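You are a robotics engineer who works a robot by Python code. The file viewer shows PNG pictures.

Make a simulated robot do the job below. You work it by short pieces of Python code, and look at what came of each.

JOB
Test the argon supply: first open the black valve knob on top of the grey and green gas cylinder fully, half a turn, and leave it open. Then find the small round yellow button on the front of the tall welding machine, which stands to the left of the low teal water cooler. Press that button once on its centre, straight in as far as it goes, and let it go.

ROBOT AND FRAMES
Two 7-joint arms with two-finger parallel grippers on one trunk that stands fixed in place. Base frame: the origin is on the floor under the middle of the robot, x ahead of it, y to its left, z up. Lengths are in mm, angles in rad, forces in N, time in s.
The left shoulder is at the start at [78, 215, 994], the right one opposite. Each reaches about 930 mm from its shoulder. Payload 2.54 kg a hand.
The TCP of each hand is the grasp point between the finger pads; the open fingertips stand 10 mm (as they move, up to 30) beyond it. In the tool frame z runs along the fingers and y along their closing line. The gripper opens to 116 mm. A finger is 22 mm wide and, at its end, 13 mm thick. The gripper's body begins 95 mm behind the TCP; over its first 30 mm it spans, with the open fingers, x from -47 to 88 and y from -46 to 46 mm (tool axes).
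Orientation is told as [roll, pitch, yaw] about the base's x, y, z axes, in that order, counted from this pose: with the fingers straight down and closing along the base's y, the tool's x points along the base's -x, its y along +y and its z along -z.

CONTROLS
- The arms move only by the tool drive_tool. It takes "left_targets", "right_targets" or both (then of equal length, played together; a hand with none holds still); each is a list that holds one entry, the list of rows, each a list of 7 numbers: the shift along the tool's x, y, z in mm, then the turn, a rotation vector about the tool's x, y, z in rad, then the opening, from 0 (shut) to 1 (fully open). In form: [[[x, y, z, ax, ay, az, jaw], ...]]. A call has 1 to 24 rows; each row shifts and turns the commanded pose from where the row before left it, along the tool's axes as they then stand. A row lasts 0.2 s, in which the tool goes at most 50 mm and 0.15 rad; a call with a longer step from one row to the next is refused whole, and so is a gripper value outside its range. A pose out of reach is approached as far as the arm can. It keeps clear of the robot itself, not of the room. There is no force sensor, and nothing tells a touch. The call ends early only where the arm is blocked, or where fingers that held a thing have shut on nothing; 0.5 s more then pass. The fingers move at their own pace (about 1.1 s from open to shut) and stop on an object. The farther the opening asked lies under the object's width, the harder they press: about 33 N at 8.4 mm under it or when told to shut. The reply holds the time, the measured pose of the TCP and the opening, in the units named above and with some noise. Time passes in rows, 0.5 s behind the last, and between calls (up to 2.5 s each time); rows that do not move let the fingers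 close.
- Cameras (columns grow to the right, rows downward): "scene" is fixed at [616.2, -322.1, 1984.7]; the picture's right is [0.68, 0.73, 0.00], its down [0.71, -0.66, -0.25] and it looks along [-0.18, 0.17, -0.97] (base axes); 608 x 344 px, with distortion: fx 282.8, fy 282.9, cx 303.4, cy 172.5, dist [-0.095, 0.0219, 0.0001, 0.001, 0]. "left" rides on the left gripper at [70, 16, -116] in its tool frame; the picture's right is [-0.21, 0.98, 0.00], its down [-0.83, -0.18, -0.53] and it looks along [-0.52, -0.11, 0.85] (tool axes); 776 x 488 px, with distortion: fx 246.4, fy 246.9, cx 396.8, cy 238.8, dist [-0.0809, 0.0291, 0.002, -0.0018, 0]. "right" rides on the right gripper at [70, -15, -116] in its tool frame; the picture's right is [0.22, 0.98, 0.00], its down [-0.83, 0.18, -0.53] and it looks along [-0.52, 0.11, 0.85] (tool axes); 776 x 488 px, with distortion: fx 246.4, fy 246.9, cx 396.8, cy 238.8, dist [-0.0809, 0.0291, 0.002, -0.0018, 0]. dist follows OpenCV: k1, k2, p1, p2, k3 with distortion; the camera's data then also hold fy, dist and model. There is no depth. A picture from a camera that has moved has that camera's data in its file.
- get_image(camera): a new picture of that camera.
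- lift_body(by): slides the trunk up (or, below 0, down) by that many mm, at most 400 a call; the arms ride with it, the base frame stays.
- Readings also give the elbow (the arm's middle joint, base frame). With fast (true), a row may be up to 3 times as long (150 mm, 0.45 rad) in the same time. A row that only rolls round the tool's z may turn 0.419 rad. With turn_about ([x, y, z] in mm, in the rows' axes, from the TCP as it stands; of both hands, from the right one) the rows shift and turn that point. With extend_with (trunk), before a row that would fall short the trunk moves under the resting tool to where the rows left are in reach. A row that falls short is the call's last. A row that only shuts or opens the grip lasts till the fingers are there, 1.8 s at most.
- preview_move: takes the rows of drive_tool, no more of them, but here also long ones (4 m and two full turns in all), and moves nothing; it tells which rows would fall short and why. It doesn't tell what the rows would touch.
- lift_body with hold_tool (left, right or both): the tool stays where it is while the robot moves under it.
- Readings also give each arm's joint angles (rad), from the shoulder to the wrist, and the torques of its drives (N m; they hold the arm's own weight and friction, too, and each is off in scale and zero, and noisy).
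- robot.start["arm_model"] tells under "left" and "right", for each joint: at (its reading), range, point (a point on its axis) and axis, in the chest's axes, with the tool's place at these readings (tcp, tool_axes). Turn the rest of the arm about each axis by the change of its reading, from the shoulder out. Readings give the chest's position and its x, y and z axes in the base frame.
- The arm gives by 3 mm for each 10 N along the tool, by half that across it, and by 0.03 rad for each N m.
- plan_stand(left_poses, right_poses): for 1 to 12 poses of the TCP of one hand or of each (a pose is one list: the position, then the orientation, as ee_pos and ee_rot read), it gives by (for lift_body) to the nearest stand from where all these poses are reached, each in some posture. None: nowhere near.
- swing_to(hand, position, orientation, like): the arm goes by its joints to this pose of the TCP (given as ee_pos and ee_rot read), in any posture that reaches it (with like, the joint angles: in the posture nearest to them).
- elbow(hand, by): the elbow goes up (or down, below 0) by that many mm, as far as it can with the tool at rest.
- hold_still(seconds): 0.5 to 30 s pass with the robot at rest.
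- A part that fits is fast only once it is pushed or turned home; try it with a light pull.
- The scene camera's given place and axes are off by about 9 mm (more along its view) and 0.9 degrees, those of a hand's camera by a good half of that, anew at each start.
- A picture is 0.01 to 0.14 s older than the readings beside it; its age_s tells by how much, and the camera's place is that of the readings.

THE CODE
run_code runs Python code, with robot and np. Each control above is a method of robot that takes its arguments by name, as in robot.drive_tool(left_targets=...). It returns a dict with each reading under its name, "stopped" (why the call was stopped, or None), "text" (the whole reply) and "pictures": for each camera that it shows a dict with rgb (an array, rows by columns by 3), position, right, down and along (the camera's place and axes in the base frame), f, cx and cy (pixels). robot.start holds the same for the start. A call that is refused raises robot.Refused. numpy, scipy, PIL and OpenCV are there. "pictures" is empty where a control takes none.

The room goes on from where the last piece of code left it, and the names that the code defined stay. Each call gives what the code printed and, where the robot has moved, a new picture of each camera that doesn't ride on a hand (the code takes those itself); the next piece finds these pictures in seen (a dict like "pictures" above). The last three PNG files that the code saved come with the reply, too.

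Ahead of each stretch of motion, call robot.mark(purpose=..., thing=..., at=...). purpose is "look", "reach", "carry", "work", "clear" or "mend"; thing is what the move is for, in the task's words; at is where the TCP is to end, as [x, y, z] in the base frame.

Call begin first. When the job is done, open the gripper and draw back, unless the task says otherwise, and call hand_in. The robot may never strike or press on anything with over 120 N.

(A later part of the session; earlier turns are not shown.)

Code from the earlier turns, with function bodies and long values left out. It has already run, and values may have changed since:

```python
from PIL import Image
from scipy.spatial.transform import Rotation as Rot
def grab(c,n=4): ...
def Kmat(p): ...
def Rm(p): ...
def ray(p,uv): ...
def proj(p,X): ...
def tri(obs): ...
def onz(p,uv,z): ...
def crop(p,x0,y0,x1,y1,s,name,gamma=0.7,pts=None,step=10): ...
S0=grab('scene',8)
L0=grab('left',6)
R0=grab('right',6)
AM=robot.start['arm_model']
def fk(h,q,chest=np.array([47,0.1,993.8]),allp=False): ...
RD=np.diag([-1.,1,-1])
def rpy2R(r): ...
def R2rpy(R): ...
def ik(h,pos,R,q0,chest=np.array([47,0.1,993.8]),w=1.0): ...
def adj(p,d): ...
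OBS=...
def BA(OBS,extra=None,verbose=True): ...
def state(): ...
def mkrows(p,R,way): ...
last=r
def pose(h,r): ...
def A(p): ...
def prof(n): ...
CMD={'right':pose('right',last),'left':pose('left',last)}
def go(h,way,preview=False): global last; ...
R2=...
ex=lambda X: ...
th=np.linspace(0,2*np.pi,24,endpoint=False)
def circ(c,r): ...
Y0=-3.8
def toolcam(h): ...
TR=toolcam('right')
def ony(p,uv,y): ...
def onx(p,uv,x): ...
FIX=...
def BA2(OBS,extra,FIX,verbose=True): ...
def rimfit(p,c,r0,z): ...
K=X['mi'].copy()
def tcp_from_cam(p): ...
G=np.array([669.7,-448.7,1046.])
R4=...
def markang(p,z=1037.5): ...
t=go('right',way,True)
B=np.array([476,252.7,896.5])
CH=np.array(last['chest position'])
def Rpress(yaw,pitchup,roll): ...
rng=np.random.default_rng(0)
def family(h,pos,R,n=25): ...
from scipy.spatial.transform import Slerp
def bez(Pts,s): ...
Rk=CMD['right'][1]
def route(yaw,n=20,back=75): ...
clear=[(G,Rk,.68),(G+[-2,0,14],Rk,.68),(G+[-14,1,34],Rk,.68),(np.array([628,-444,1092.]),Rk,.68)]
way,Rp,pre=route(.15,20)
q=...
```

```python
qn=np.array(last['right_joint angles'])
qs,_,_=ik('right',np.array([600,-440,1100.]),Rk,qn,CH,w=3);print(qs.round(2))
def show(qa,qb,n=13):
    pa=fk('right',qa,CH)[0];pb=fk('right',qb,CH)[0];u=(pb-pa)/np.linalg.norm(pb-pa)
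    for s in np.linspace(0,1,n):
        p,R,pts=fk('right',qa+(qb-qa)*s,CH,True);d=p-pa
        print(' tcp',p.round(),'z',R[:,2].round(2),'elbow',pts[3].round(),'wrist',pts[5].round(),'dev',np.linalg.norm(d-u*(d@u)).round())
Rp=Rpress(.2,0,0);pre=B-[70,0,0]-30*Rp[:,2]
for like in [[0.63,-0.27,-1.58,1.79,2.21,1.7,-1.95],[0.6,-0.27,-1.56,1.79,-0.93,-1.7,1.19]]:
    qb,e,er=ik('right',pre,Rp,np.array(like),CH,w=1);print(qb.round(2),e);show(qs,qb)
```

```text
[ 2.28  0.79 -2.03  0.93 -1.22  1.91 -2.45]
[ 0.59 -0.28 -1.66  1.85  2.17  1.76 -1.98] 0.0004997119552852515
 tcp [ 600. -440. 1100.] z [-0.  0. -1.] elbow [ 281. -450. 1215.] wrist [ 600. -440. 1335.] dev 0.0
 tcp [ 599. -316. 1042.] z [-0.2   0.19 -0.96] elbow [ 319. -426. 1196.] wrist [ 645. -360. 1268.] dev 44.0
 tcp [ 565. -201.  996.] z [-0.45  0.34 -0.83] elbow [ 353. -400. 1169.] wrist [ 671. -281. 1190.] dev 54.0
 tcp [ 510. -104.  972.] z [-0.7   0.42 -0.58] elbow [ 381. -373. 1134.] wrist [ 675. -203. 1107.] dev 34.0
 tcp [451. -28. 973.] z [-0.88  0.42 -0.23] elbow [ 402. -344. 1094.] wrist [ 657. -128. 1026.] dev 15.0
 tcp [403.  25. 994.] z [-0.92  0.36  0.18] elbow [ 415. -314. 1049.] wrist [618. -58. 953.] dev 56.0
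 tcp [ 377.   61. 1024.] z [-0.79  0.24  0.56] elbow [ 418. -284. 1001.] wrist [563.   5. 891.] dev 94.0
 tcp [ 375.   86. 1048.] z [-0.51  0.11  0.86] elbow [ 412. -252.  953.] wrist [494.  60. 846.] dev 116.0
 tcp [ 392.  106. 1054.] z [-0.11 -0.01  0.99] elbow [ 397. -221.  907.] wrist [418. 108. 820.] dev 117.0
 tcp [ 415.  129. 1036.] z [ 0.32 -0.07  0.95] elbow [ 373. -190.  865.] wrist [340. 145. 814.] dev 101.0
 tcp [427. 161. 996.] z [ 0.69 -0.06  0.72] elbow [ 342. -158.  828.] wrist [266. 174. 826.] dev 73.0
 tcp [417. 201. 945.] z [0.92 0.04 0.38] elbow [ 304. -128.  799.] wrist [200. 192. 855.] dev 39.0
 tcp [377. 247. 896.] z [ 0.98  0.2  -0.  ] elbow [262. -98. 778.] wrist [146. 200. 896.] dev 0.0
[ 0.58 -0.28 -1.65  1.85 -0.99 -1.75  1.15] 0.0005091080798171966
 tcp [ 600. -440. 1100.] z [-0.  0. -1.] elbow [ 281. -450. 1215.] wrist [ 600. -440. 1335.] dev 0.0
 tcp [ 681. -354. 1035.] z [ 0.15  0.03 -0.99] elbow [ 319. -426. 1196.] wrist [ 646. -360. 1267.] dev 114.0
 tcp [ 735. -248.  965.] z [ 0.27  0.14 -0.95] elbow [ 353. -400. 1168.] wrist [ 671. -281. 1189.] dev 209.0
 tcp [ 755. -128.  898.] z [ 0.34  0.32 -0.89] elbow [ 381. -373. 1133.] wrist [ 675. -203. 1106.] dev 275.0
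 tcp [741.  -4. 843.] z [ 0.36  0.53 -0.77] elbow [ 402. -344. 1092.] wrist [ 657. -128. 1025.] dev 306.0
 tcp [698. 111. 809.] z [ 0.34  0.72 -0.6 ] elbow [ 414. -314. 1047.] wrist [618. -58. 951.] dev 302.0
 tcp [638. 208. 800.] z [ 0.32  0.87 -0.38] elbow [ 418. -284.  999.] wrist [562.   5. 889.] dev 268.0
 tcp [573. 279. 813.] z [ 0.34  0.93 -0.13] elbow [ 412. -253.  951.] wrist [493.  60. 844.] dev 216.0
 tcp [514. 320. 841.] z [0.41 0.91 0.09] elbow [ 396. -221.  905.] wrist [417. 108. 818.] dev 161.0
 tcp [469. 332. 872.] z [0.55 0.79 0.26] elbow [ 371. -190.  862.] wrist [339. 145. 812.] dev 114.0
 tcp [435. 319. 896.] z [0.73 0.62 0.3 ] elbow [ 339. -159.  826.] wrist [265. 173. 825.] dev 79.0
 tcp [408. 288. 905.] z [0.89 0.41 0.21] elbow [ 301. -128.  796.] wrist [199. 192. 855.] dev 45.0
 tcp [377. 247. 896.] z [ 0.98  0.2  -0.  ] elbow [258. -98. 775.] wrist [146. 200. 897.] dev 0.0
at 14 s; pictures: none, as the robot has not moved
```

```python
import time
m=AM['right'];AX=np.array(m['axis']);AX/=np.linalg.norm(AX,axis=1)[:,None];PT=np.array(m['point']);AT=np.array(m['at']);RG=np.array(m['range'])
KX=np.array([[[0,-a[2],a[1]],[a[2],0,-a[0]],[-a[1],a[0],0]] for a in AX]);KX2=KX@KX
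def fkv(Q):
    Q=np.atleast_2d(Q);n=len(Q);R=np.tile(np.eye(3),(n,1,1));t=np.zeros((n,3));pts=[];axs=[]
    for i in range(7):
        pts.append(R@PT[i]+t+CH);axs.append(R@AX[i]);a=(Q[:,i]-AT[i])[:,None,None]
        Ri=np.eye(3)+np.sin(a)*KX[i]+(1-np.cos(a))*KX2[i]
        t=t+np.einsum('nij,nj->ni',R,PT[i]-Ri@PT[i]);R=R@Ri
    return R@np.array(m['tcp'])+t+CH,R@np.array(m['tool_axes']).T,np.stack(pts,1),np.stack(axs,1)
def track(q,way):
    out=[]
    for p_,R_,*_ in way:
        for it in range(3):
            p,R,pts,axs=[a[0] for a in fkv(q)]
            e=np.r_[(p_-p)/1000,.3*Rot.from_matrix(R_@R.T).as_rotvec()]
            J=np.r_[np.cross(axs,p-pts).T/1000,.3*axs.T]
            q=q+J.T@np.linalg.solve(J@J.T+1e-5*np.eye(6),e)
        out.append(q)
    return np.array(out)
BOX={'cooler':([470,-168,0],[1005,146,793]),'cart':([450,-270,0],[1100,600,520]),'welder':([486,195,0],[1000,570,1125]),'wknobs':([452,315,860],[490,480,940]),
'cables':([370,310,500],[490,600,760]),'bench':([-1200,-1100,0],[145,-450,870]),'trunk':([-60,-130,600],[110,130,1150]),'head':([-120,-110,1150],[90,110,1500]),'box':([-200,465,1050],[400,700,1500])}
CAP={'bottle':([600,-10,700],[600,-10,905],85),'cyl':([669,-450,0],[669,-450,830],92),'knob':([669,-450,900],[669,-450,1015],32),'gauge':([670,-348,960],[670,-348,1020],35),'lhand':([380,145,1350],[380,145,1550],95),'lsh':([78,150,1051],[78,215,1051],65)}
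def clearance(Q):
    p,R,pts,_=fkv(Q);S=[];rad=[]
    for s in [.6,.8]: S.append(pts[:,1]*(1-s)+pts[:,3]*s);rad.append(45)
    S.append(pts[:,3]);rad.append(65)
    for s in [.25,.5,.75]: S.append(pts[:,3]*(1-s)+pts[:,5]*s);rad.append(38)
    for v,r_ in [([0,0,-235],55),([0,0,-170],50),([0,0,-115],55),([70,-15,-120],35),([0,0,-55],48),([0,0,5],30)]: S.append(p+R@np.array(v));rad.append(r_)
    S=np.stack(S,1);rad=np.array(rad);out={}
    for n,(lo,hi) in BOX.items():
        d=np.maximum(np.array(lo)-S,S-np.array(hi));out[n]=(np.linalg.norm(np.maximum(d,0),axis=2)+np.minimum(d.max(2),0)-rad).min(1)
    for n,(a,b,r_) in CAP.items():
        a=np.array(a,float);u=np.array(b)-a;s=np.clip((S-a)@u/(u@u),0,1);out[n]=(np.linalg.norm(S-a-s[...,None]*u,axis=2)-r_-rad).min(1)
    return out
qc=track(qn,clear)[-1];pc=clear[-1][0]
def retreat(pS,rv,n=8):
    return [(bez([pc,pc+[-50,4,12],pS],s),Rot.from_rotvec(rv*s).as_matrix()@Rk,.68) for s in np.arange(1,n+1)/n]
def plen(P_): return np.linalg.norm(np.diff(P_,axis=0),axis=1).sum()
def evalx(x,qF,verbose=False):
    Q1=track(qc,retreat(x[:3]*300,x[3:6],6));qS=Q1[-1]
    Q2=qS+(qF-qS)*np.linspace(0,1,21)[:,None];Q=np.r_[Q1[1:-1],Q2]
    c=clearance(Q);p,R,pts,_=fkv(np.r_[[qc],Q]);p2=p[-21:]
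    u=p2[-1]-p2[0];u/=np.linalg.norm(u);d=p2-p2[0];dev=np.linalg.norm(d-np.outer(d@u,u),axis=1).max();sink=min(p2[0,2],p2[-1,2])-p2[:,2].min()
    rot=np.linalg.norm(Rot.from_matrix(R[1:]@R[:-1].transpose(0,2,1)).as_rotvec(),axis=1).sum()
    cost=plen(p)+100*rot+sum((np.maximum(0,(25 if n in('trunk','lsh') else 75)-v)**2).sum() for n,v in c.items())*.5
    cost+=max(0,dev-130)**2+max(0,sink-25)**2+1e5*(np.maximum(0,.12-np.minimum(Q1-RG[:,0],RG[:,1]-Q1))**2).sum()
    if verbose: print('cost',round(cost),'len',plen(p).round(),'rot',rot.round(2),'dev',dev.round(),'sink',sink.round(),{n:int(v.min()) for n,v in c.items()},'\n  S',(x[:3]*300).round(),x[3:6].round(2),qS.round(2),'F',qF.round(2))
    return cost
from scipy.optimize import minimize
Rp=Rpress(.2,0,0);pre=B-[60,0,0]-30*Rp[:,2]
SOL=[];t0=time.time()
for like in [[0.63,-0.27,-1.58,1.79,2.21,1.7,-1.95],[0.6,-0.27,-1.56,1.79,-0.93,-1.7,1.19]]:
    qF,e,er=ik('right',pre,Rp,np.array(like),CH,w=1)
    for x0 in [np.r_[np.array([430,-330,1050])/300,0,-.3,0],np.r_[np.array([480,-300,1150])/300,.5,-1,.3]]:
        s=minimize(evalx,x0,args=(qF,),method='Nelder-Mead',options=dict(maxfev=500,initial_simplex=np.r_[[x0],x0+.25*np.eye(6)]))
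        evalx(s.x,qF,True);SOL.append((s.x,qF));print(time.time()-t0)
```

```text
cost 4974 len 1206.0 rot 5.38 dev 144.0 sink 0.0 {'cooler': 59, 'cart': 250, 'welder': 25, 'wknobs': 60, 'cables': 111, 'bench': 238, 'trunk': 28, 'head': 74, 'box': 227, 'bottle': 90, 'cyl': 170, 'knob': 74, 'gauge': 80, 'lhand': 65, 'lsh': 53} 
  S [ 310. -193. 1187.] [ 0.01 -0.26  0.02] [ 2.85  0.93 -1.75  2.02 -0.73  1.87 -1.39] F [ 0.6  -0.27 -1.64  1.84  2.18  1.74 -1.97]
2.116338014602661
cost 3957 len 1169.0 rot 6.04 dev 134.0 sink 0.0 {'cooler': 64, 'cart': 246, 'welder': 42, 'wknobs': 60, 'cables': 111, 'bench': 169, 'trunk': 28, 'head': 90, 'box': 227, 'bottle': 112, 'cyl': 162, 'knob': 80, 'gauge': 65, 'lhand': 101, 'lsh': 43} 
  S [ 252.   55. 1031.] [ 1.38 -0.14  0.91] [ 1.81  0.95 -1.69  2.42 -0.21  0.57 -2.9 ] F [ 0.6  -0.27 -1.64  1.84  2.18  1.74 -1.97]
4.784142732620239
cost 3893 len 1200.0 rot 6.61 dev 138.0 sink 30.0 {'cooler': 56, 'cart': 249, 'welder': 59, 'wknobs': 42, 'cables': 111, 'bench': 241, 'trunk': 28, 'head': 161, 'box': 119, 'bottle': 73, 'cyl': 152, 'knob': 54, 'gauge': 70, 'lhand': 161, 'lsh': 53} 
  S [ 410. -283. 1060.] [-0.71 -0.42  0.23] [ 2.66  0.85 -2.05  2.4  -1.49  1.89 -1.54] F [ 0.59 -0.27 -1.63  1.84 -0.97 -1.73  1.16]
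7.497312068939209
cost 4016 len 1071.0 rot 7.72 dev 137.0 sink 0.0 {'cooler': 60, 'cart': 247, 'welder': 47, 'wknobs': 53, 'cables': 111, 'bench': 169, 'trunk': 28, 'head': 205, 'box': 193, 'bottle': 73, 'cyl': 165, 'knob': 60, 'gauge': 60, 'lhand': 169, 'lsh': 53} 
  S [ 542. -127. 1205.] [ 0.26 -1.66  0.36] [ 2.35  1.17 -1.9   2.43 -2.75  0.82 -1.02] F [ 0.59 -0.27 -1.63  1.84 -0.97 -1.73  1.16]
10.196444034576416
at 14 s; pictures: none, as the robot has not moved
```

```python
def lin(pa,Ra,pb,Rb,ss,j=0):
    rv=Rot.from_matrix(Rb@Ra.T).as_rotvec()
    return [(pa+(pb-pa)*s,Rot.from_rotvec(rv*s).as_matrix()@Ra,j) for s in ss]
def evaly(x,Rp,pre,verbose=False):
    Q1=track(qc,retreat(x[:3]*300,x[3:6],5));qS=Q1[-1];qF=x[6:]
    Q2=qS+(qF-qS)*np.linspace(0,1,15)[:,None]
    pF,RF=[a[0] for a in fkv(qF)[:2]]
    Q3=track(qF,lin(pF,RF,pre,Rp,[.33,.67,1]))
    Q=np.r_[Q1[1:-1],Q2,Q3]
    c=clearance(Q[:-2]);p,R,pts,_=fkv(np.r_[[qc],Q]);p2=p[-18:-3]
    u=p2[-1]-p2[0];u/=np.linalg.norm(u);d=p2-p2[0];dev=np.linalg.norm(d-np.outer(d@u,u),axis=1).max();sink=min(p2[0,2],p2[-1,2])-p2[:,2].min()
    rot=np.linalg.norm(Rot.from_matrix(R[1:]@R[:-1].transpose(0,2,1)).as_rotvec(),axis=1).sum()
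    cost=plen(p)+.3*plen(pts[:,5])+150*rot+sum((np.maximum(0,(30 if n in('trunk','lsh') else 70)-v)**2).sum() for n,v in c.items())*.3
    cost+=max(0,dev-100)**2+max(0,sink-20)**2+3e4*(np.maximum(0,.12-np.minimum(Q-RG[:,0],RG[:,1]-Q))**2).sum()+3e3*max(0,.6-abs(qF[5]))**2+3e3*max(0,.6-Q1[:,5].min())**2
    if verbose: print('cost',round(cost),'len',plen(p).round(),'rot',rot.round(2),'dev',dev.round(),'sink',sink.round(),{n:int(v.min()) for n,v in c.items()},'\n  S',(x[:3]*300).round(),x[3:6].round(2),qS.round(2),'\n  F',pF.round(),RF[:,2].round(2),qF.round(2),'end',Q3[-1].round(2));return Q
    return cost
SOL=[];t0=time.time()
for x0,roll in [(np.r_[np.array([430,-200,1050])/300,.3,-.3,0,.9,0.1,-1.6,2.1,-1,-.8,.6],0),(np.r_[np.array([400,-50,1050])/300,.8,-.5,0.3,.7,0.,-1.6,2.1,-1,-1.2,1.],0)]:
    Rp=Rpress(.2,0,roll);pre=B-[45,0,0]-30*Rp[:,2]
    s=minimize(evaly,x0,args=(Rp,pre),method='BFGS',options=dict(maxiter=70,eps=1e-5))
    Q=evaly(s.x,Rp,pre,True);SOL.append((s.x,Q));print(time.time()-t0)
```

```text
cost 1863 len 805.0 rot 4.93 dev 13.0 sink 0.0 {'cooler': 108, 'cart': 357, 'welder': 69, 'wknobs': 111, 'cables': 174, 'bench': 228, 'trunk': 98, 'head': 199, 'box': 273, 'bottle': 91, 'cyl': 153, 'knob': 69, 'gauge': 63, 'lhand': 158, 'lsh': 166} 
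  S [ 406. -166. 1018.] [ 0.21  0.07 -0.34] [ 2.41  0.98 -1.94  2.07 -0.88  1.5  -1.17] 
  F [376. 154. 938.] [ 0.24  0.94 -0.24] [ 2.06  0.4  -2.23  2.39 -0.56 -0.6   0.59] end [ 0.73 -0.27 -1.67  1.83 -0.84 -1.8   1.25]
8.247215509414673
cost 1864 len 806.0 rot 4.93 dev 14.0 sink 0.0 {'cooler': 106, 'cart': 355, 'welder': 69, 'wknobs': 112, 'cables': 174, 'bench': 226, 'trunk': 98, 'head': 206, 'box': 273, 'bottle': 89, 'cyl': 153, 'knob': 69, 'gauge': 63, 'lhand': 162, 'lsh': 167} 
  S [ 404. -163. 1016.] [ 0.23  0.07 -0.38] [ 2.41  0.99 -1.94  2.08 -0.88  1.48 -1.13] 
  F [376. 153. 938.] [ 0.24  0.95 -0.21] [ 2.    0.44 -2.21  2.39 -0.58 -0.6   0.55] end [ 0.69 -0.27 -1.65  1.83 -0.88 -1.77  1.22]
17.108044385910034
at 14 s; pictures: none, as the robot has not moved
```

```python
def report(Q):
    p,R,pts,_=fkv(Q);c=clearance(Q)
    for i in range(len(Q)):
        n=min(c,key=lambda k:c[k][i]);print(p[i].round(),R[i,:,2].round(2),Q[i].round(2),'el',pts[i,3].round(),'wr',pts[i,5].round(),n,int(c[n][i]))
qF=SOL[0][0][6:];pF,RF=[a[0] for a in fkv(qF)[:2]]
report(track(qF,lin(pF,RF,pre,Rp,np.arange(1,21)/20))[1::2])
def evalz(x,qE,verbose=False):
    Q1=track(qc,retreat(x[:3]*300,x[3:6],6));qS=Q1[-1];qM=x[6:]
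    s_=np.linspace(0,1,11)[:,None]
    Q=np.r_[Q1[1:-1],qS+(qM-qS)*s_,(qM+(qE-qM)*s_)[1:]]
    c=clearance(Q[:-2]);p,R,pts,_=fkv(np.r_[[qc],Q])
    rot=np.linalg.norm(Rot.from_matrix(R[1:]@R[:-1].transpose(0,2,1)).as_rotvec(),axis=1).sum()
    cost=plen(p)+.3*plen(pts[:,5])+.3*plen(pts[:,3])+150*rot+sum((np.maximum(0,(30 if n in('trunk','lsh') else 70)-v)**2).sum() for n,v in c.items())*.3
    cost+=3e4*(np.maximum(0,.1-np.minimum(Q-RG[:,0],RG[:,1]-Q))**2).sum()+3e3*max(0,.3-abs(qM[5]))**2+3e3*max(0,.6-Q1[:,5].min())**2
    if verbose: print('cost',round(cost),'len',plen(p).round(),'rot',rot.round(2),'\n  S',(x[:3]*300).round(),x[3:6].round(2));report(Q);return Q
    return cost
qE,e,er=ik('right',pre,Rp,np.array([0.65,-0.27,-1.6,1.8,-0.9,-1.75,1.2]),CH,w=1)
s=minimize(evalz,np.r_[SOL[0][0][:6],1.4,.3,-1.8,2.35,-.8,-.4,.3],args=(qE,),method='BFGS',options=dict(maxiter=80,eps=1e-5))
XZ=s.x;Q=evalz(XZ,qE,True)
```

```text
[379. 163. 934.] [ 0.31  0.94 -0.13] [ 1.9   0.39 -2.19  2.39 -0.58 -0.77  0.63] el [ 395. -332. 1147.] wr [306. -58. 966.] welder 79
[381. 173. 930.] [ 0.39  0.92 -0.04] [ 1.73  0.35 -2.15  2.38 -0.6  -0.95  0.67] el [ 410. -320. 1096.] wr [289. -43. 939.] welder 74
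[384. 182. 926.] [0.49 0.87 0.05] [ 1.57  0.3  -2.09  2.35 -0.63 -1.11  0.72] el [ 418. -302. 1044.] wr [270. -23. 915.] welder 70
[386. 191. 922.] [0.58 0.81 0.11] [ 1.42  0.23 -2.04  2.3  -0.66 -1.26  0.78] el [ 418. -279.  993.] wr [250.   1. 896.] welder 66
[389. 200. 917.] [0.67 0.72 0.15] [ 1.28  0.16 -1.99  2.24 -0.7  -1.4   0.84] el [ 410. -252.  946.] wr [231.  30. 882.] welder 63
[391. 210. 913.] [0.76 0.63 0.17] [ 1.16  0.08 -1.93  2.18 -0.73 -1.51  0.91] el [ 396. -223.  906.] wr [213.  62. 874.] trunk 47
[394. 219. 909.] [0.84 0.52 0.16] [ 1.04 -0.01 -1.87  2.1  -0.76 -1.62  0.99] el [ 378. -193.  872.] wr [197.  96. 871.] trunk 32
[396. 228. 905.] [0.9  0.41 0.13] [ 0.94 -0.1  -1.82  2.01 -0.79 -1.7   1.07] el [ 355. -162.  845.] wr [185. 131. 875.] trunk 19
[399. 237. 901.] [0.95 0.3  0.07] [ 0.85 -0.18 -1.75  1.92 -0.8  -1.77  1.17] el [ 331. -131.  825.] wr [176. 166. 883.] trunk 20
[402. 247. 897.] [ 0.98  0.2  -0.  ] [ 0.76 -0.27 -1.69  1.83 -0.81 -1.82  1.27] el [ 306. -101.  812.] wr [171. 200. 897.] trunk 38
cost 2349 len 894.0 rot 4.84 
  S [315. -60. 940.] [ 0.42  0.2  -0.43]
[ 571. -400. 1080.] [-0.06  0.14 -0.99] [ 2.27  0.88 -2.    1.1  -1.08  1.91 -2.17] el [ 265. -472. 1201.] wr [ 585. -433. 1313.] gauge 59
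[ 525. -346. 1060.] [-0.08  0.22 -0.97] [ 2.31  1.   -1.98  1.41 -0.99  1.84 -1.88] el [ 235. -499. 1185.] wr [ 543. -397. 1289.] gauge 84
[ 467. -272. 1030.] [-0.09  0.29 -0.95] [ 2.33  1.1  -1.96  1.75 -0.9   1.7  -1.57] el [ 211. -518. 1168.] wr [ 488. -340. 1253.] gauge 133
[ 397. -176.  990.] [-0.1   0.36 -0.93] [ 2.33  1.12 -1.96  2.1  -0.84  1.44 -1.25] el [ 206. -522. 1163.] wr [ 420. -262. 1207.] bottle 158
[315. -60. 940.] [-0.1   0.43 -0.89] [ 2.29  0.95 -1.96  2.41 -0.91  1.01 -0.84] el [ 248. -488. 1193.] wr [ 339. -162. 1150.] trunk 135
[321. -25. 923.] [-0.12  0.55 -0.82] [ 2.21  0.91 -2.    2.41 -0.95  0.82 -0.71] el [ 268. -480. 1182.] wr [ 348. -155. 1117.] bottle 150
[324.   6. 910.] [-0.12  0.66 -0.74] [ 2.12  0.87 -2.04  2.41 -0.98  0.62 -0.59] el [ 286. -472. 1170.] wr [ 352. -149. 1083.] bottle 140
[326.  35. 899.] [-0.11  0.76 -0.64] [ 2.03  0.84 -2.07  2.41 -1.02  0.43 -0.47] el [ 303. -464. 1154.] wr [ 352. -143. 1050.] bottle 132
[327.  59. 890.] [-0.09  0.84 -0.53] [ 1.95  0.8  -2.11  2.41 -1.06  0.24 -0.34] el [ 319. -455. 1137.] wr [ 348. -138. 1016.] bottle 128
[326.  80. 885.] [-0.06  0.91 -0.42] [ 1.86  0.77 -2.14  2.41 -1.1   0.04 -0.22] el [ 334. -446. 1118.] wr [ 340. -133.  983.] bottle 128
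[325.  95. 881.] [-0.02  0.95 -0.3 ] [ 1.77  0.73 -2.18  2.41 -1.14 -0.15 -0.09] el [ 346. -437. 1096.] wr [ 328. -129.  952.] cooler 130
[323. 106. 880.] [ 0.04  0.98 -0.18] [ 1.69  0.7  -2.22  2.41 -1.18 -0.35  0.03] el [ 356. -428. 1073.] wr [ 313. -125.  922.] cooler 130
[320. 111. 880.] [ 0.11  0.99 -0.06] [ 1.6   0.66 -2.25  2.41 -1.22 -0.54  0.15] el [ 364. -418. 1048.] wr [ 294. -122.  895.] trunk 129
[318. 110. 881.] [0.2  0.98 0.05] [ 1.51  0.63 -2.29  2.41 -1.26 -0.74  0.28] el [ 369. -408. 1023.] wr [ 272. -120.  870.] trunk 107
[316. 104. 881.] [0.29 0.95 0.14] [ 1.43  0.59 -2.32  2.41 -1.3  -0.93  0.4 ] el [ 372. -398.  996.] wr [ 247. -118.  848.] trunk 82
[326. 127. 885.] [0.34 0.92 0.2 ] [ 1.35  0.51 -2.25  2.36 -1.27 -1.01  0.48] el [ 381. -371.  971.] wr [246. -89. 837.] trunk 81
[336. 149. 890.] [0.4  0.88 0.26] [ 1.27  0.42 -2.19  2.3  -1.23 -1.09  0.56] el [ 387. -343.  946.] wr [242. -57. 829.] trunk 77
[346. 170. 897.] [0.47 0.83 0.31] [ 1.19  0.34 -2.12  2.24 -1.19 -1.17  0.64] el [ 387. -314.  920.] wr [236. -24. 824.] trunk 70
[356. 189. 903.] [0.55 0.76 0.35] [ 1.12  0.25 -2.05  2.18 -1.15 -1.25  0.72] el [ 383. -284.  894.] wr [227.  10. 822.] trunk 61
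[365. 205. 909.] [0.63 0.68 0.36] [ 1.04  0.16 -1.98  2.12 -1.11 -1.34  0.8 ] el [ 375. -254.  870.] wr [216.  44. 825.] trunk 51
[375. 219. 913.] [0.72 0.6  0.35] [ 0.96  0.08 -1.91  2.06 -1.07 -1.42  0.88] el [ 362. -224.  847.] wr [205.  79. 832.] trunk 40
[385. 230. 915.] [0.81 0.5  0.31] [ 0.88 -0.01 -1.84  2.   -1.03 -1.5   0.96] el [ 346. -193.  827.] wr [194. 112. 843.] trunk 29
[393. 237. 912.] [0.89 0.4  0.23] [ 0.81 -0.09 -1.77  1.95 -0.99 -1.58  1.04] el [ 326. -163.  810.] wr [185. 143. 857.] trunk 20
[399. 243. 906.] [0.95 0.3  0.13] [ 0.73 -0.18 -1.7   1.89 -0.95 -1.66  1.12] el [ 304. -133.  797.] wr [177. 173. 876.] trunk 24
[402. 247. 897.] [ 0.98  0.2  -0.  ] [ 0.65 -0.26 -1.63  1.83 -0.91 -1.74  1.2 ] el [ 280. -104.  788.] wr [171. 200. 897.] trunk 38
at 14 s; pictures: none, as the robot has not moved
```

```python
Rp=Rpress(.2,0,np.pi);pre=B-[50,0,0]-30*Rp[:,2]
def rbez(Rs,s):
    Rs=list(Rs)
    while len(Rs)>1: Rs=[Rot.from_rotvec((b*a.inv()).as_rotvec()*s[:,None])*a for a,b in zip(Rs[:-1],Rs[1:])]
    return Rs[0].as_matrix()
def pathw(x,ss):
    C=[pc,pc+[-130,25,35],x[:3]*300,x[3:6]*300,pre]
    R0_=Rot.from_matrix(Rk);R3_=Rot.from_matrix(Rp)
    Rs=rbez([R0_,Rot.from_rotvec(x[6:9])*R0_,Rot.from_rotvec(x[9:12])*R0_,Rot.from_rotvec(x[12:15])*R3_,R3_],ss)
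    return [(bez(C,s),R,0) for s,R in zip(ss,Rs)]
def evalw(x,verbose=False):
    Q=track(qc,pathw(x,np.arange(1,25)/24))
    c=clearance(Q[:-1]);p,R,pts,_=fkv(np.r_[[qc],Q])
    rot=np.linalg.norm(Rot.from_matrix(R[1:]@R[:-1].transpose(0,2,1)).as_rotvec(),axis=1).sum()
    cost=plen(p)+.3*plen(pts[:,5])+.3*plen(pts[:,3])+150*rot+sum((np.maximum(0,(30 if n in('trunk','lsh') else 70)-v)**2).sum() for n,v in c.items())*.3
    mg=np.array([.2,.1,.25,.15,.3,.25,.25])
    cost+=3e4*(np.maximum(0,mg-np.minimum(Q-RG[:,0],RG[:,1]-Q))**2).sum()+100*(np.diff(Q,axis=0)**2).sum()+300*(np.maximum(0,np.abs(Q[8:,4])-.9)**2).sum()
    if verbose: print('cost',round(cost),'len',plen(p).round(),'rot',rot.round(2));report(Q);return Q
    return cost
x0=np.r_[np.array([360,-130,980,350,170,900])/300,0,0,0,1.2,0,0,0,-.2,1.6]
t0=time.time();print(evalw(x0))
s=minimize(evalw,x0,method='BFGS',options=dict(maxiter=45,eps=1e-5));XW=s.x;Q=evalw(XW,True);print(time.time()-t0)
print(go('right',clear[2:]+pathw(XW,np.arange(1,22)/21)+[(B+[12,0,0]-30*Rpress(.1,0,np.pi)[:,2],Rpress(.1,0,np.pi),0)],True))
```

```text
5920.677460138977
cost 2584 len 855.0 rot 3.24
[ 607. -433. 1099.] [ 0.09 -0.01 -1.  ] [ 2.31  0.83 -2.03  1.04 -1.24  1.82 -2.35] el [ 268. -462. 1214.] wr [ 586. -430. 1333.] knob 39
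[ 586. -411. 1108.] [ 0.15  0.02 -0.99] [ 2.38  0.92 -2.01  1.22 -1.22  1.79 -2.18] el [ 242. -481. 1211.] wr [ 551. -417. 1340.] knob 64
[ 566. -380. 1117.] [ 0.19  0.1  -0.98] [ 2.42  0.97 -1.98  1.35 -1.16  1.76 -2.02] el [ 225. -493. 1207.] wr [ 522. -403. 1347.] gauge 76
[ 547. -342. 1126.] [ 0.21  0.2  -0.96] [ 2.44  1.01 -1.95  1.45 -1.07  1.72 -1.86] el [ 213. -502. 1202.] wr [ 498. -389. 1351.] gauge 93
[ 529. -299. 1133.] [ 0.22  0.32 -0.92] [ 2.45  1.05 -1.91  1.54 -0.97  1.66 -1.69] el [ 205. -509. 1196.] wr [ 477. -374. 1350.] gauge 119
[ 511. -253. 1139.] [ 0.22  0.45 -0.87] [ 2.45  1.08 -1.88  1.64 -0.87  1.55 -1.55] el [ 199. -515. 1189.] wr [ 460. -358. 1342.] gauge 152
[ 495. -205. 1142.] [ 0.22  0.58 -0.79] [ 2.43  1.11 -1.85  1.75 -0.78  1.41 -1.42] el [ 194. -520. 1180.] wr [ 444. -340. 1327.] gauge 190
[ 479. -156. 1141.] [ 0.21  0.69 -0.69] [ 2.4   1.14 -1.83  1.86 -0.7   1.23 -1.32] el [ 193. -525. 1171.] wr [ 430. -319. 1303.] bottle 183
[ 465. -108. 1137.] [ 0.2   0.79 -0.58] [ 2.36  1.15 -1.82  1.98 -0.64  1.02 -1.26] el [ 195. -527. 1162.] wr [ 418. -295. 1273.] bottle 167
[ 451.  -62. 1130.] [ 0.19  0.87 -0.46] [ 2.29  1.15 -1.82  2.09 -0.6   0.79 -1.23] el [ 202. -526. 1156.] wr [ 407. -267. 1237.] bottle 156
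[ 439.  -19. 1119.] [ 0.18  0.93 -0.34] [ 2.21  1.12 -1.81  2.19 -0.56  0.56 -1.25] el [ 218. -521. 1150.] wr [ 397. -236. 1198.] bottle 151
[ 428.   21. 1105.] [ 0.16  0.96 -0.22] [ 2.09  1.07 -1.79  2.27 -0.52  0.33 -1.3 ] el [ 242. -512. 1142.] wr [ 389. -204. 1157.] bottle 146
[ 418.   58. 1087.] [ 0.16  0.98 -0.12] [ 1.93  0.99 -1.74  2.32 -0.51  0.13 -1.38] el [ 275. -496. 1123.] wr [ 381. -173. 1116.] welder 118
[ 409.   90. 1067.] [ 0.16  0.99 -0.04] [ 1.76  0.9  -1.69  2.35 -0.54 -0.03 -1.45] el [ 308. -476. 1094.] wr [ 372. -142. 1076.] welder 95
[ 401.  118. 1044.] [0.16 0.99 0.03] [ 1.6   0.8  -1.66  2.35 -0.61 -0.17 -1.51] el [ 336. -453. 1058.] wr [ 363. -114. 1037.] welder 80
[ 395.  142. 1019.] [0.18 0.98 0.08] [ 1.47  0.71 -1.66  2.34 -0.68 -0.29 -1.55] el [ 355. -428. 1024.] wr [ 353.  -89. 1000.] welder 71
[391. 162. 994.] [0.22 0.97 0.12] [ 1.37  0.63 -1.69  2.32 -0.75 -0.4  -1.6 ] el [ 367. -405.  992.] wr [340. -66. 966.] welder 68
[387. 178. 969.] [0.27 0.95 0.14] [ 1.29  0.55 -1.73  2.29 -0.79 -0.52 -1.65] el [ 374. -381.  965.] wr [323. -46. 936.] welder 68
[385. 191. 946.] [0.35 0.92 0.16] [ 1.22  0.47 -1.77  2.27 -0.81 -0.67 -1.71] el [ 378. -356.  939.] wr [303. -25. 909.] welder 69
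[384. 203. 925.] [0.45 0.88 0.16] [ 1.14  0.38 -1.8   2.25 -0.81 -0.85 -1.78] el [ 378. -328.  909.] wr [277.  -3. 887.] welder 69
[385. 213. 908.] [0.59 0.8  0.16] [ 1.04  0.28 -1.8   2.21 -0.8  -1.05 -1.85] el [ 370. -292.  875.] wr [248.  26. 871.] welder 67
[388. 222. 896.] [0.73 0.67 0.14] [ 0.91  0.14 -1.78  2.15 -0.81 -1.28 -1.91] el [ 352. -245.  836.] wr [215.  66. 865.] trunk 50
[391. 233. 892.] [0.88 0.47 0.09] [ 0.78 -0.04 -1.73  2.03 -0.85 -1.52 -1.95] el [ 322. -182.  803.] wr [185. 123. 871.] trunk 19
[397. 247. 897.] [0.98 0.2  0.  ] [ 0.65 -0.27 -1.64  1.83 -0.91 -1.76 -1.94] el [ 279. -103.  788.] wr [166. 200. 897.] trunk 34
23.3071186542511
every row is in reach
at 14 s; pictures: scene
```

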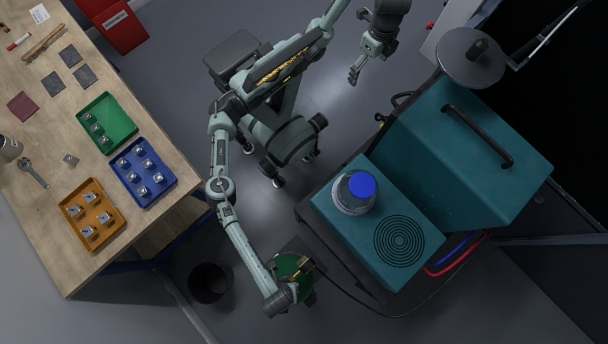

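```python
ss=np.linspace(0,1,600);W=pathw(XW,ss);Pp=np.array([w[0] for w in W]);Rr=np.array([w[1] for w in W])
dl=np.linalg.norm(np.diff(Pp,axis=0),axis=1);dr=np.linalg.norm(Rot.from_matrix(Rr[1:]@Rr[:-1].transpose(0,2,1)).as_rotvec(),axis=1)
T_=np.r_[0,np.cumsum(np.maximum(dl/46,dr/.135))];print(T_[-1])
Tm=np.interp(.87,ss,T_);n=int(np.ceil(Tm+.9));print(Tm,n)
u=prof(n);w1=pathw(XW,np.interp(u*Tm,T_,ss));w1=[(p_,R_,float(np.clip(.68*(1-(a-.15)/.55),0,.68))) for (p_,R_,_),a in zip(w1,u)]
robot.mark(purpose='clear',thing='black valve knob of the gas cylinder',at=[628,-444,1092])
go('right',clear)
R7=grab('right',4);R7['cam']='right'
u0,v0=proj(A(R7),K)[0].astype(int)
crop(R7,u0-70,v0-70,u0+200,v0+70,4,'b.png',pts=proj(A(R7),[K,K-[22.4,0,0]]))
t=go('right',w1,True);print(t)
if 'every row' in t and not last['stopped']:
    robot.mark(purpose='reach',thing='yellow button on the welding machine',at=[float(v) for v in pre.round()])
    go('right',w1)
    R8=grab('right',6);R8['cam']='right'
    crop(R8,0,0,776,488,2,'a.png',step=50,pts=proj(A(R8),B))
```

```text
25.551603703795635
19.471858330546663 21
time_s: 16.3
right_ee_pos: [628.8, -444.5, 1092.0]
right_ee_rot: [0.002, -0.005, -0.6]
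right_grip_width: 78.8
right_joint angles: [2.225, 0.695, -2.073, 0.757, -1.194, 1.881, -2.543]
right_joint torques: [15.69, -7.26, 6.14, -3.18, -0.04, 0.06, -0.13]
right_elbow: [305.3, -426.9, 1214.3]
right joints allow a turn about the tool's z of: [5.585, -0.349]
trunk travel left (down, up): [-288.0, 1.0]
chest position: [49.2, 0.8, 1052.3]
chest axes: [[1.0, 0.0, -0.0003], [0.0, 1.0, -0.0003], [0.0003, 0.0003, 1.0]]
every row is in reach
time_s: 20.8
right_ee_pos: [385.0, 209.0, 908.9]
right_ee_rot: [2.005, 1.185, -0.208]
right_grip_width: 0.2
right_joint angles: [1.021, 0.304, -1.782, 2.222, -0.805, -1.007, -1.869]
right_joint torques: [10.98, -2.46, 7.95, 2.49, -1.52, -0.09, -0.11]
right_elbow: [367.5, -298.3, 869.2]
right joints allow a turn about the tool's z of: [4.363, -2.094]
trunk travel left (down, up): [-288.0, 1.0]
chest position: [48.9, 0.6, 1052.4]
chest axes: [[1.0, 0.0, 0.0], [0.0, 1.0, 0.0], [0.0, 0.0, 1.0]]
at 21 s; pictures: scene, b.png, a.png
```

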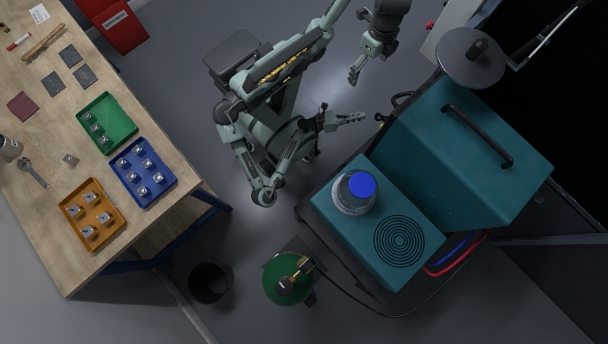

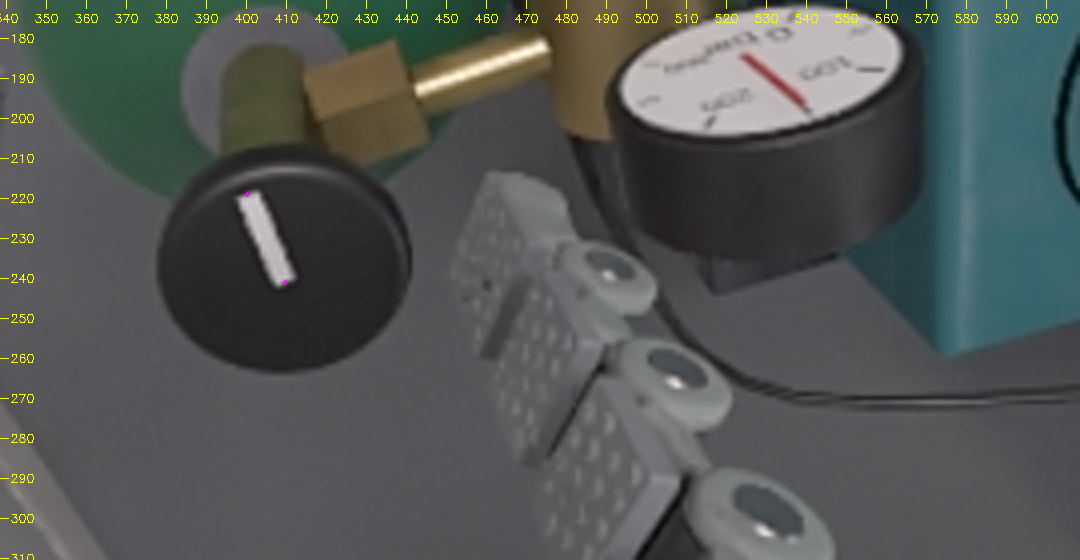

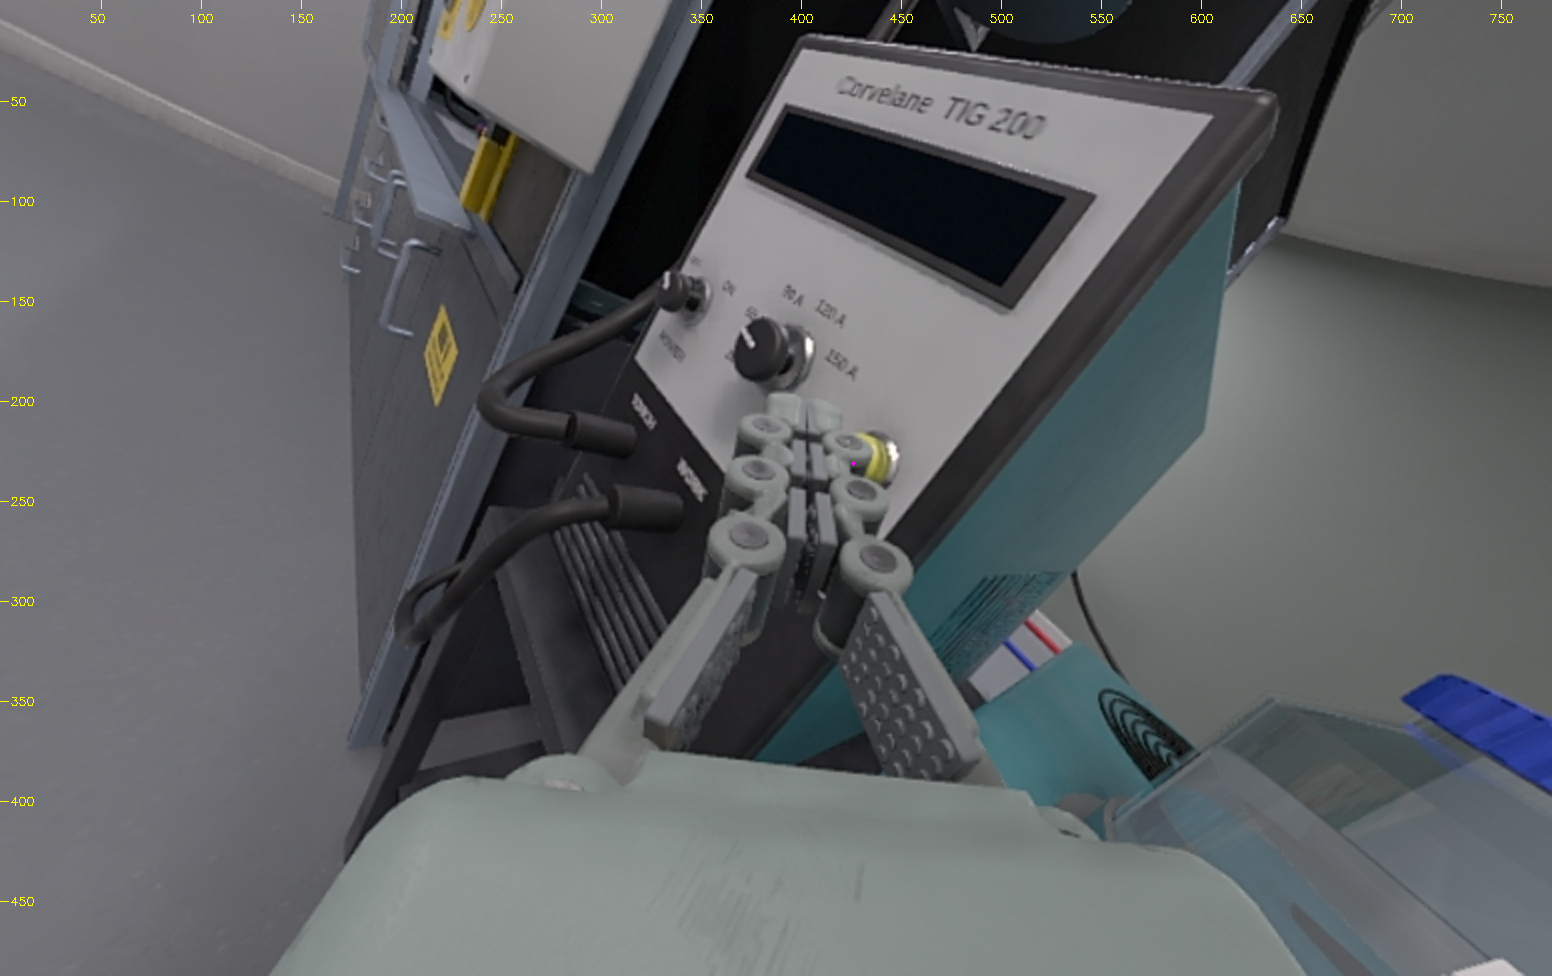

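```python
n=int(np.ceil(T_[-1]-Tm+.9));w2=pathw(XW,np.interp(Tm+prof(n)*(T_[-1]-Tm),T_,ss))
t=go('right',w2,True);print(n,t)
if 'every row' in t:
    go('right',w2)
    R9=grab('right',6);R9['cam']='right';L3=grab('left',8);L3['cam']='left'
    crop(R9,0,0,776,488,2,'a.png',step=50,pts=proj(A(R9),B))
    crop(R9,360,130,450,220,11,'b.png',pts=proj(A(R9),B),gamma=.9)
    pos,R=pose('right',last)
    crop(L3,425,120,485,180,16,'c.png',pts=proj(A(L3),[B,pos+30*R[:,2]]),gamma=.9)
    print(pre,pos,tcp_from_cam(R9)[0],R[:,2],R[:,0])
```

```text
7 every row is in reach
time_s: 22.7
right_ee_pos: [396.3, 244.0, 895.4]
right_ee_rot: [-2.731, 1.569, 0.609]
right_grip_width: 0.2
right_joint angles: [0.611, -0.262, -1.621, 1.836, -0.953, -1.723, -1.969]
right_joint torques: [7.16, -12.06, 5.19, 2.96, -1.64, 0.67, -0.1]
right_elbow: [270.2, -104.4, 778.9]
right joints allow a turn about the tool's z of: [0.349, -1.222]
trunk travel left (down, up): [-288.0, 1.0]
chest position: [49.0, 0.5, 1052.7]
chest axes: [[1.0, 0.0, -0.0001], [0.0, 1.0, 0.0001], [0.0001, -0.0001, 1.0]]
[396.59800266 246.73992008 896.5       ] [396.3 244.  895.4] [396.51526265 244.27516077 895.15574974] [0.98038053 0.19710733 0.00164702] [-0.00147338 -0.00102758  0.99999839]
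at 23 s; pictures: scene, a.png, b.png, c.png
```

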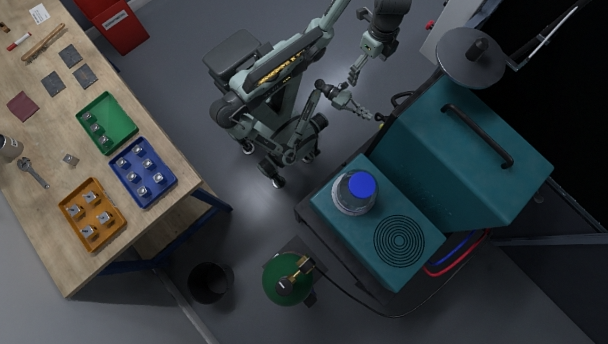

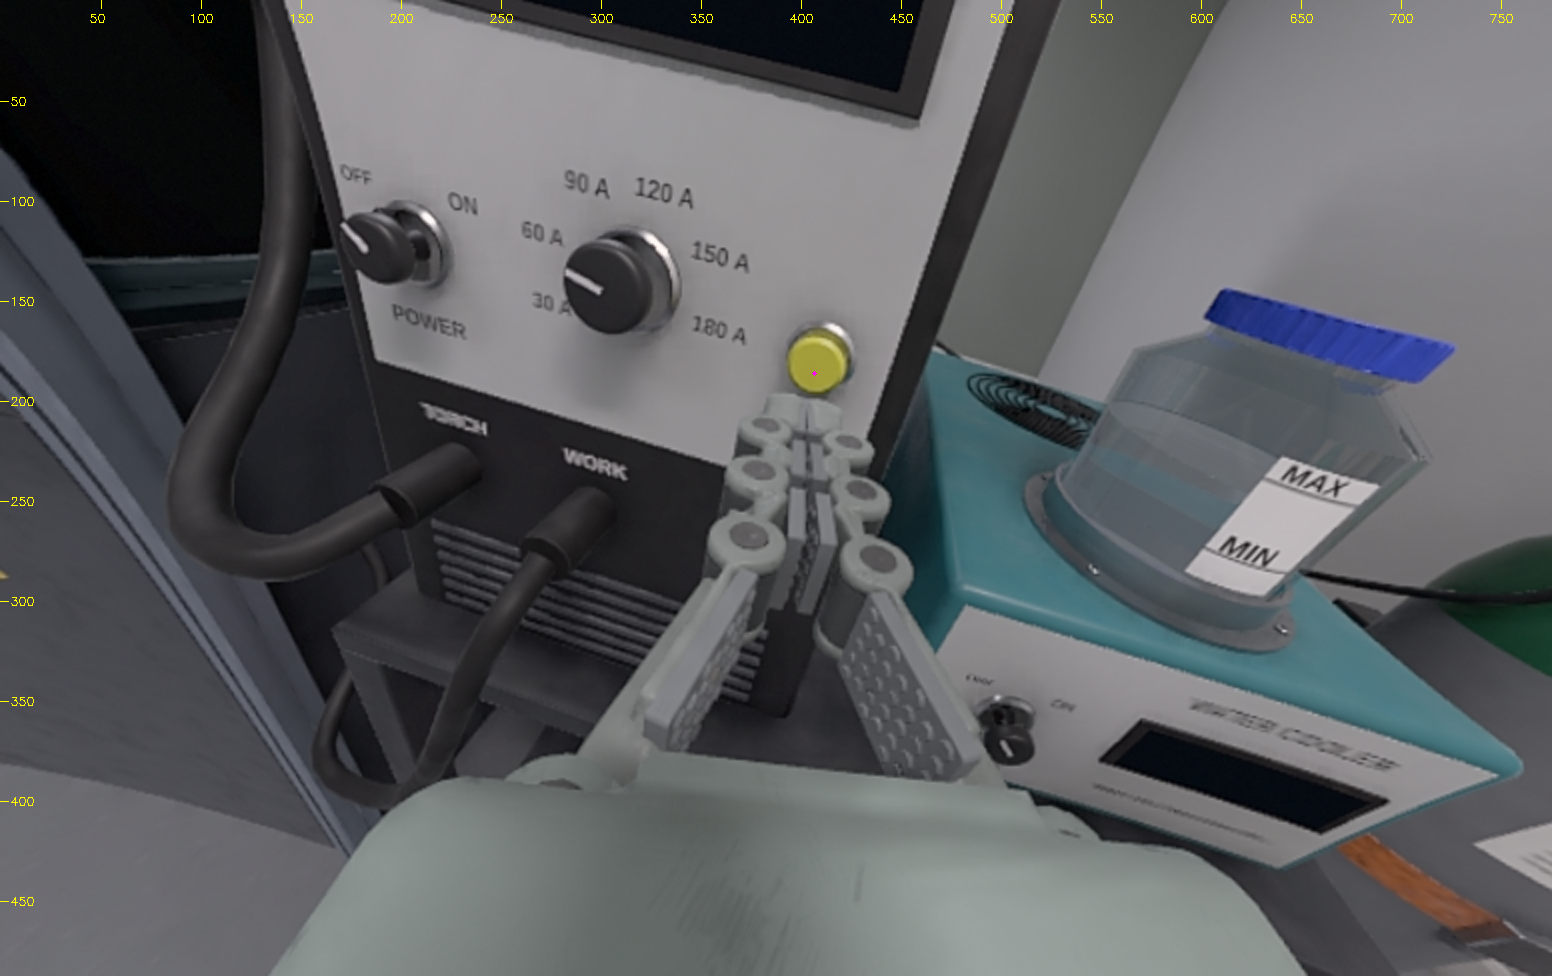

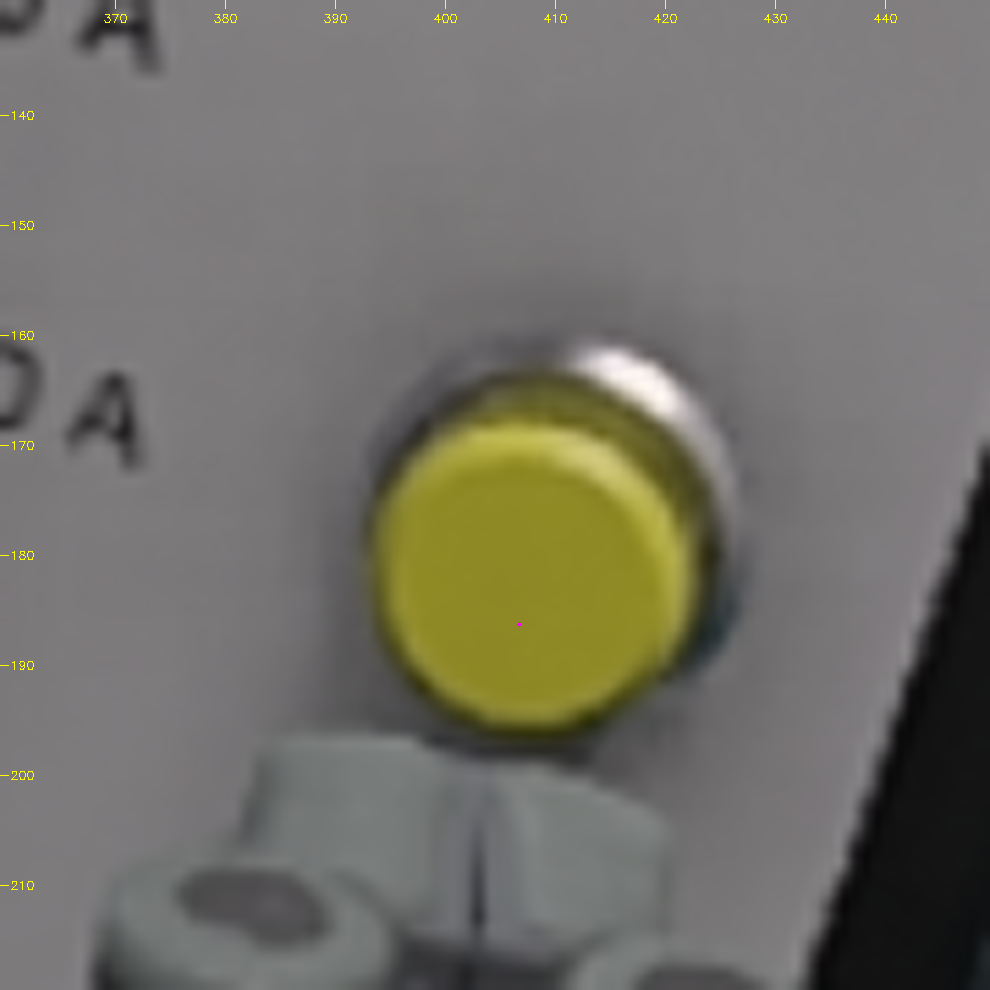

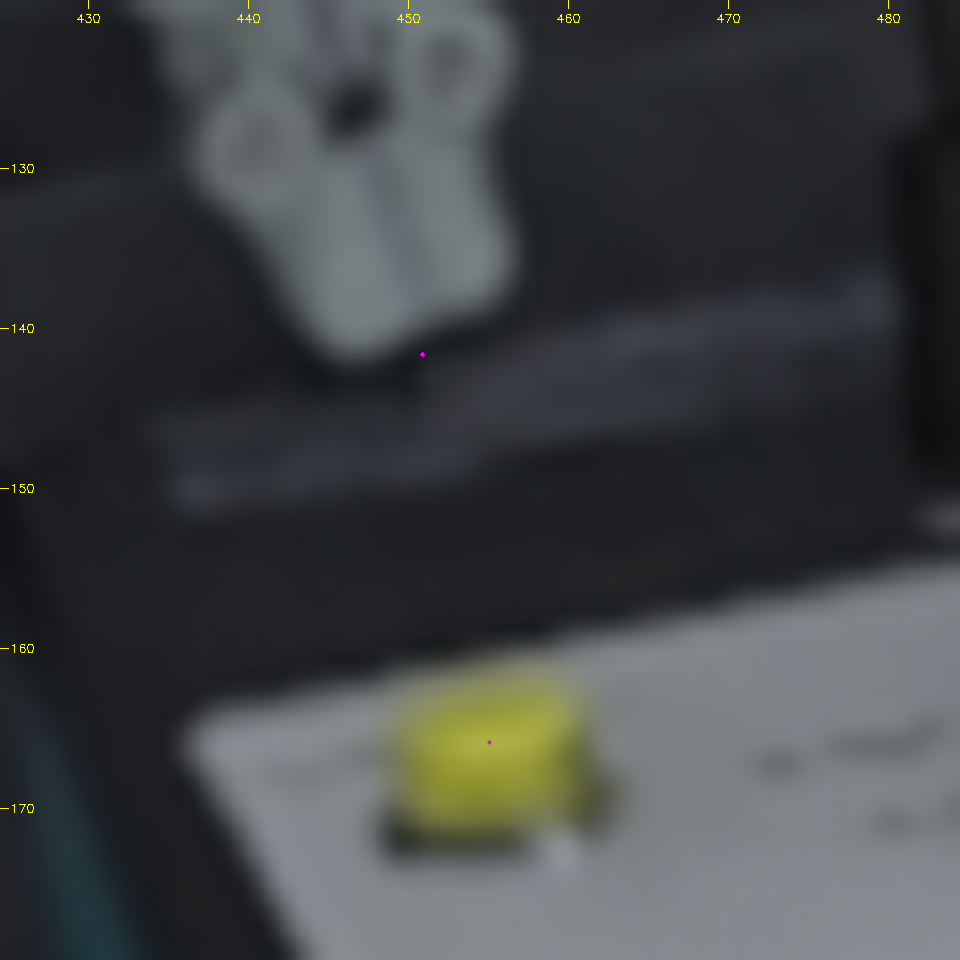

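```python
OBS['btn']=[(L0,(461.5,172.5)),(R0,(556.5,222)),(R9,(407.3,183.3)),(L3,(455.2,164.3))]
OBS['p2'].append((R8,(606.5,57.5)));OBS['d1']+=[(R8,(505.7,154)),(R9,(459.2,59.7))];OBS['d2'].append((R8,(548,96.7)))
OBS['p1'].append((L3,(435.5,164.8)))
OBS['p3']=[(R8,(317.2,178.2)),(R9,(187.7,179.2))]
OBS['lab1'].append((R9,(592.2,285.2)));OBS['lab2'].append((R9,(689.2,242.2)));OBS['lab3'].append((R9,(641.2,228.7)))
OBS['tip']=[(R9,(403.3,198.5)),(L3,(451.3,139.8))]
OBS['mi'].append((R4,(398.7,226.7)));OBS['mi'].append((R7,(409.7,241.5)))
D,X=BA2(OBS,ex,FIX)
for n in ['btn','p1','p2','p3','d1','d2','tip','lab2']: print(n,X[n].round(1),[np.round(proj(A(p),X[n])[0]-uv,1).tolist() for p,uv in OBS[n]])
pos,R=tcp_from_cam(R9);print('tip in tool',R.T@(X['tip']-pos),onx(A(TR),(403.3,198.5),10.5))
def circx(c,r): return np.c_[np.full(len(th),c[0]),c[1]+r*np.cos(th),c[2]+r*np.sin(th)]
Bn=X['btn'];mod=np.r_[[Bn],circx(Bn+[1.5,0,0],12),circx(np.r_[X['p1'][0],Bn[1:]],15.5)]
ims=[]
for p,w in [(R9,30),(R8,30),(R0,15),(L0,15)]:
    u0,v0=proj(A(p),Bn+[5,0,0])[0].astype(int);ims.append(crop(p,u0-w,v0-w,u0+w,v0+w,300//w,None,gamma=.9,pts=proj(A(p),mod)))
Image.fromarray(np.vstack([np.hstack(ims[:2]),np.hstack(ims[2:])])).save('a.png')
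```

```text
scene [-3.2 -1.3  3.5] [ 0.28  0.36 -0.39]
left [2.4 0.9 6.3] [ 0.2  -0.07  0.34]
right [-2.3  1.4 -4.7] [-0.    0.52 -0.44]
cost 33.57483352533207 {'fan': [869.7, -11.5, 798.0], 'cap': [600.9, -10.0, 970.1], 'c1': [496.1, -166.7, 794.1], 'c2': [494.9, 146.0, 793.8], 'c3': [1005.9, 147.1, 794.3], 'c4': [1007.5, -168.8, 794.1], 'lab1': [527.9, 13.9, 828.5], 'lab2': [528.8, -35.5, 908.5], 'lab3': [527.7, 14.3, 908.3], 'p1': [488.1, 219.1, 833.6], 'p2': [492.1, 221.3, 1088.7], 'd1': [489.2, 239.8, 994.1], 'd2': [489.7, 240.3, 1050.1], 'btn': [475.6, 252.5, 898.9], 'plate': [529.4, -609.4, 2.8], 'mi': [669.0, -450.6, 1037.8], 'mo': [691.5, -450.4, 1037.8], 'pl2': [536.1, -294.5, 6.1], 'pl3': [849.1, -293.7, 6.3], 'p3': [487.7, 492.5, 831.9], 'tip': [423.5, 248.8, 905.7]}
btn [475.6 252.5 898.9] [[0.1, -0.1], [-0.1, -0.2], [0.1, 0.3], [-0.1, 0.5]]
p1 [488.1 219.1 833.6] [[-0.1, 0.0], [0.1, -0.4], [0.2, 0.6]]
p2 [ 492.1  221.3 1088.7] [[0.5, -0.6], [0.1, 0.5], [0.6, 1.1]]
p3 [487.7 492.5 831.9] [[0.4, 0.2], [-0.0, 0.4]]
d1 [489.2 239.8 994.1] [[-0.1, -0.3], [0.4, 0.5], [0.3, 0.8], [0.3, 0.2]]
d2 [ 489.7  240.3 1050.1] [[-0.2, -0.0], [0.3, 0.3], [0.2, 0.7]]
tip [423.5 248.8 905.7] [[0.0, 0.4], [-0.2, 0.4]]
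lab2 [528.8 -35.5 908.5] [[0.4, -0.5], [-0.2, 0.8], [0.9, 0.6]]
tip in tool [10.48453779  0.93028234 27.36934514] [10.5  0.9 28. ]
at 23 s; pictures: a.png
```

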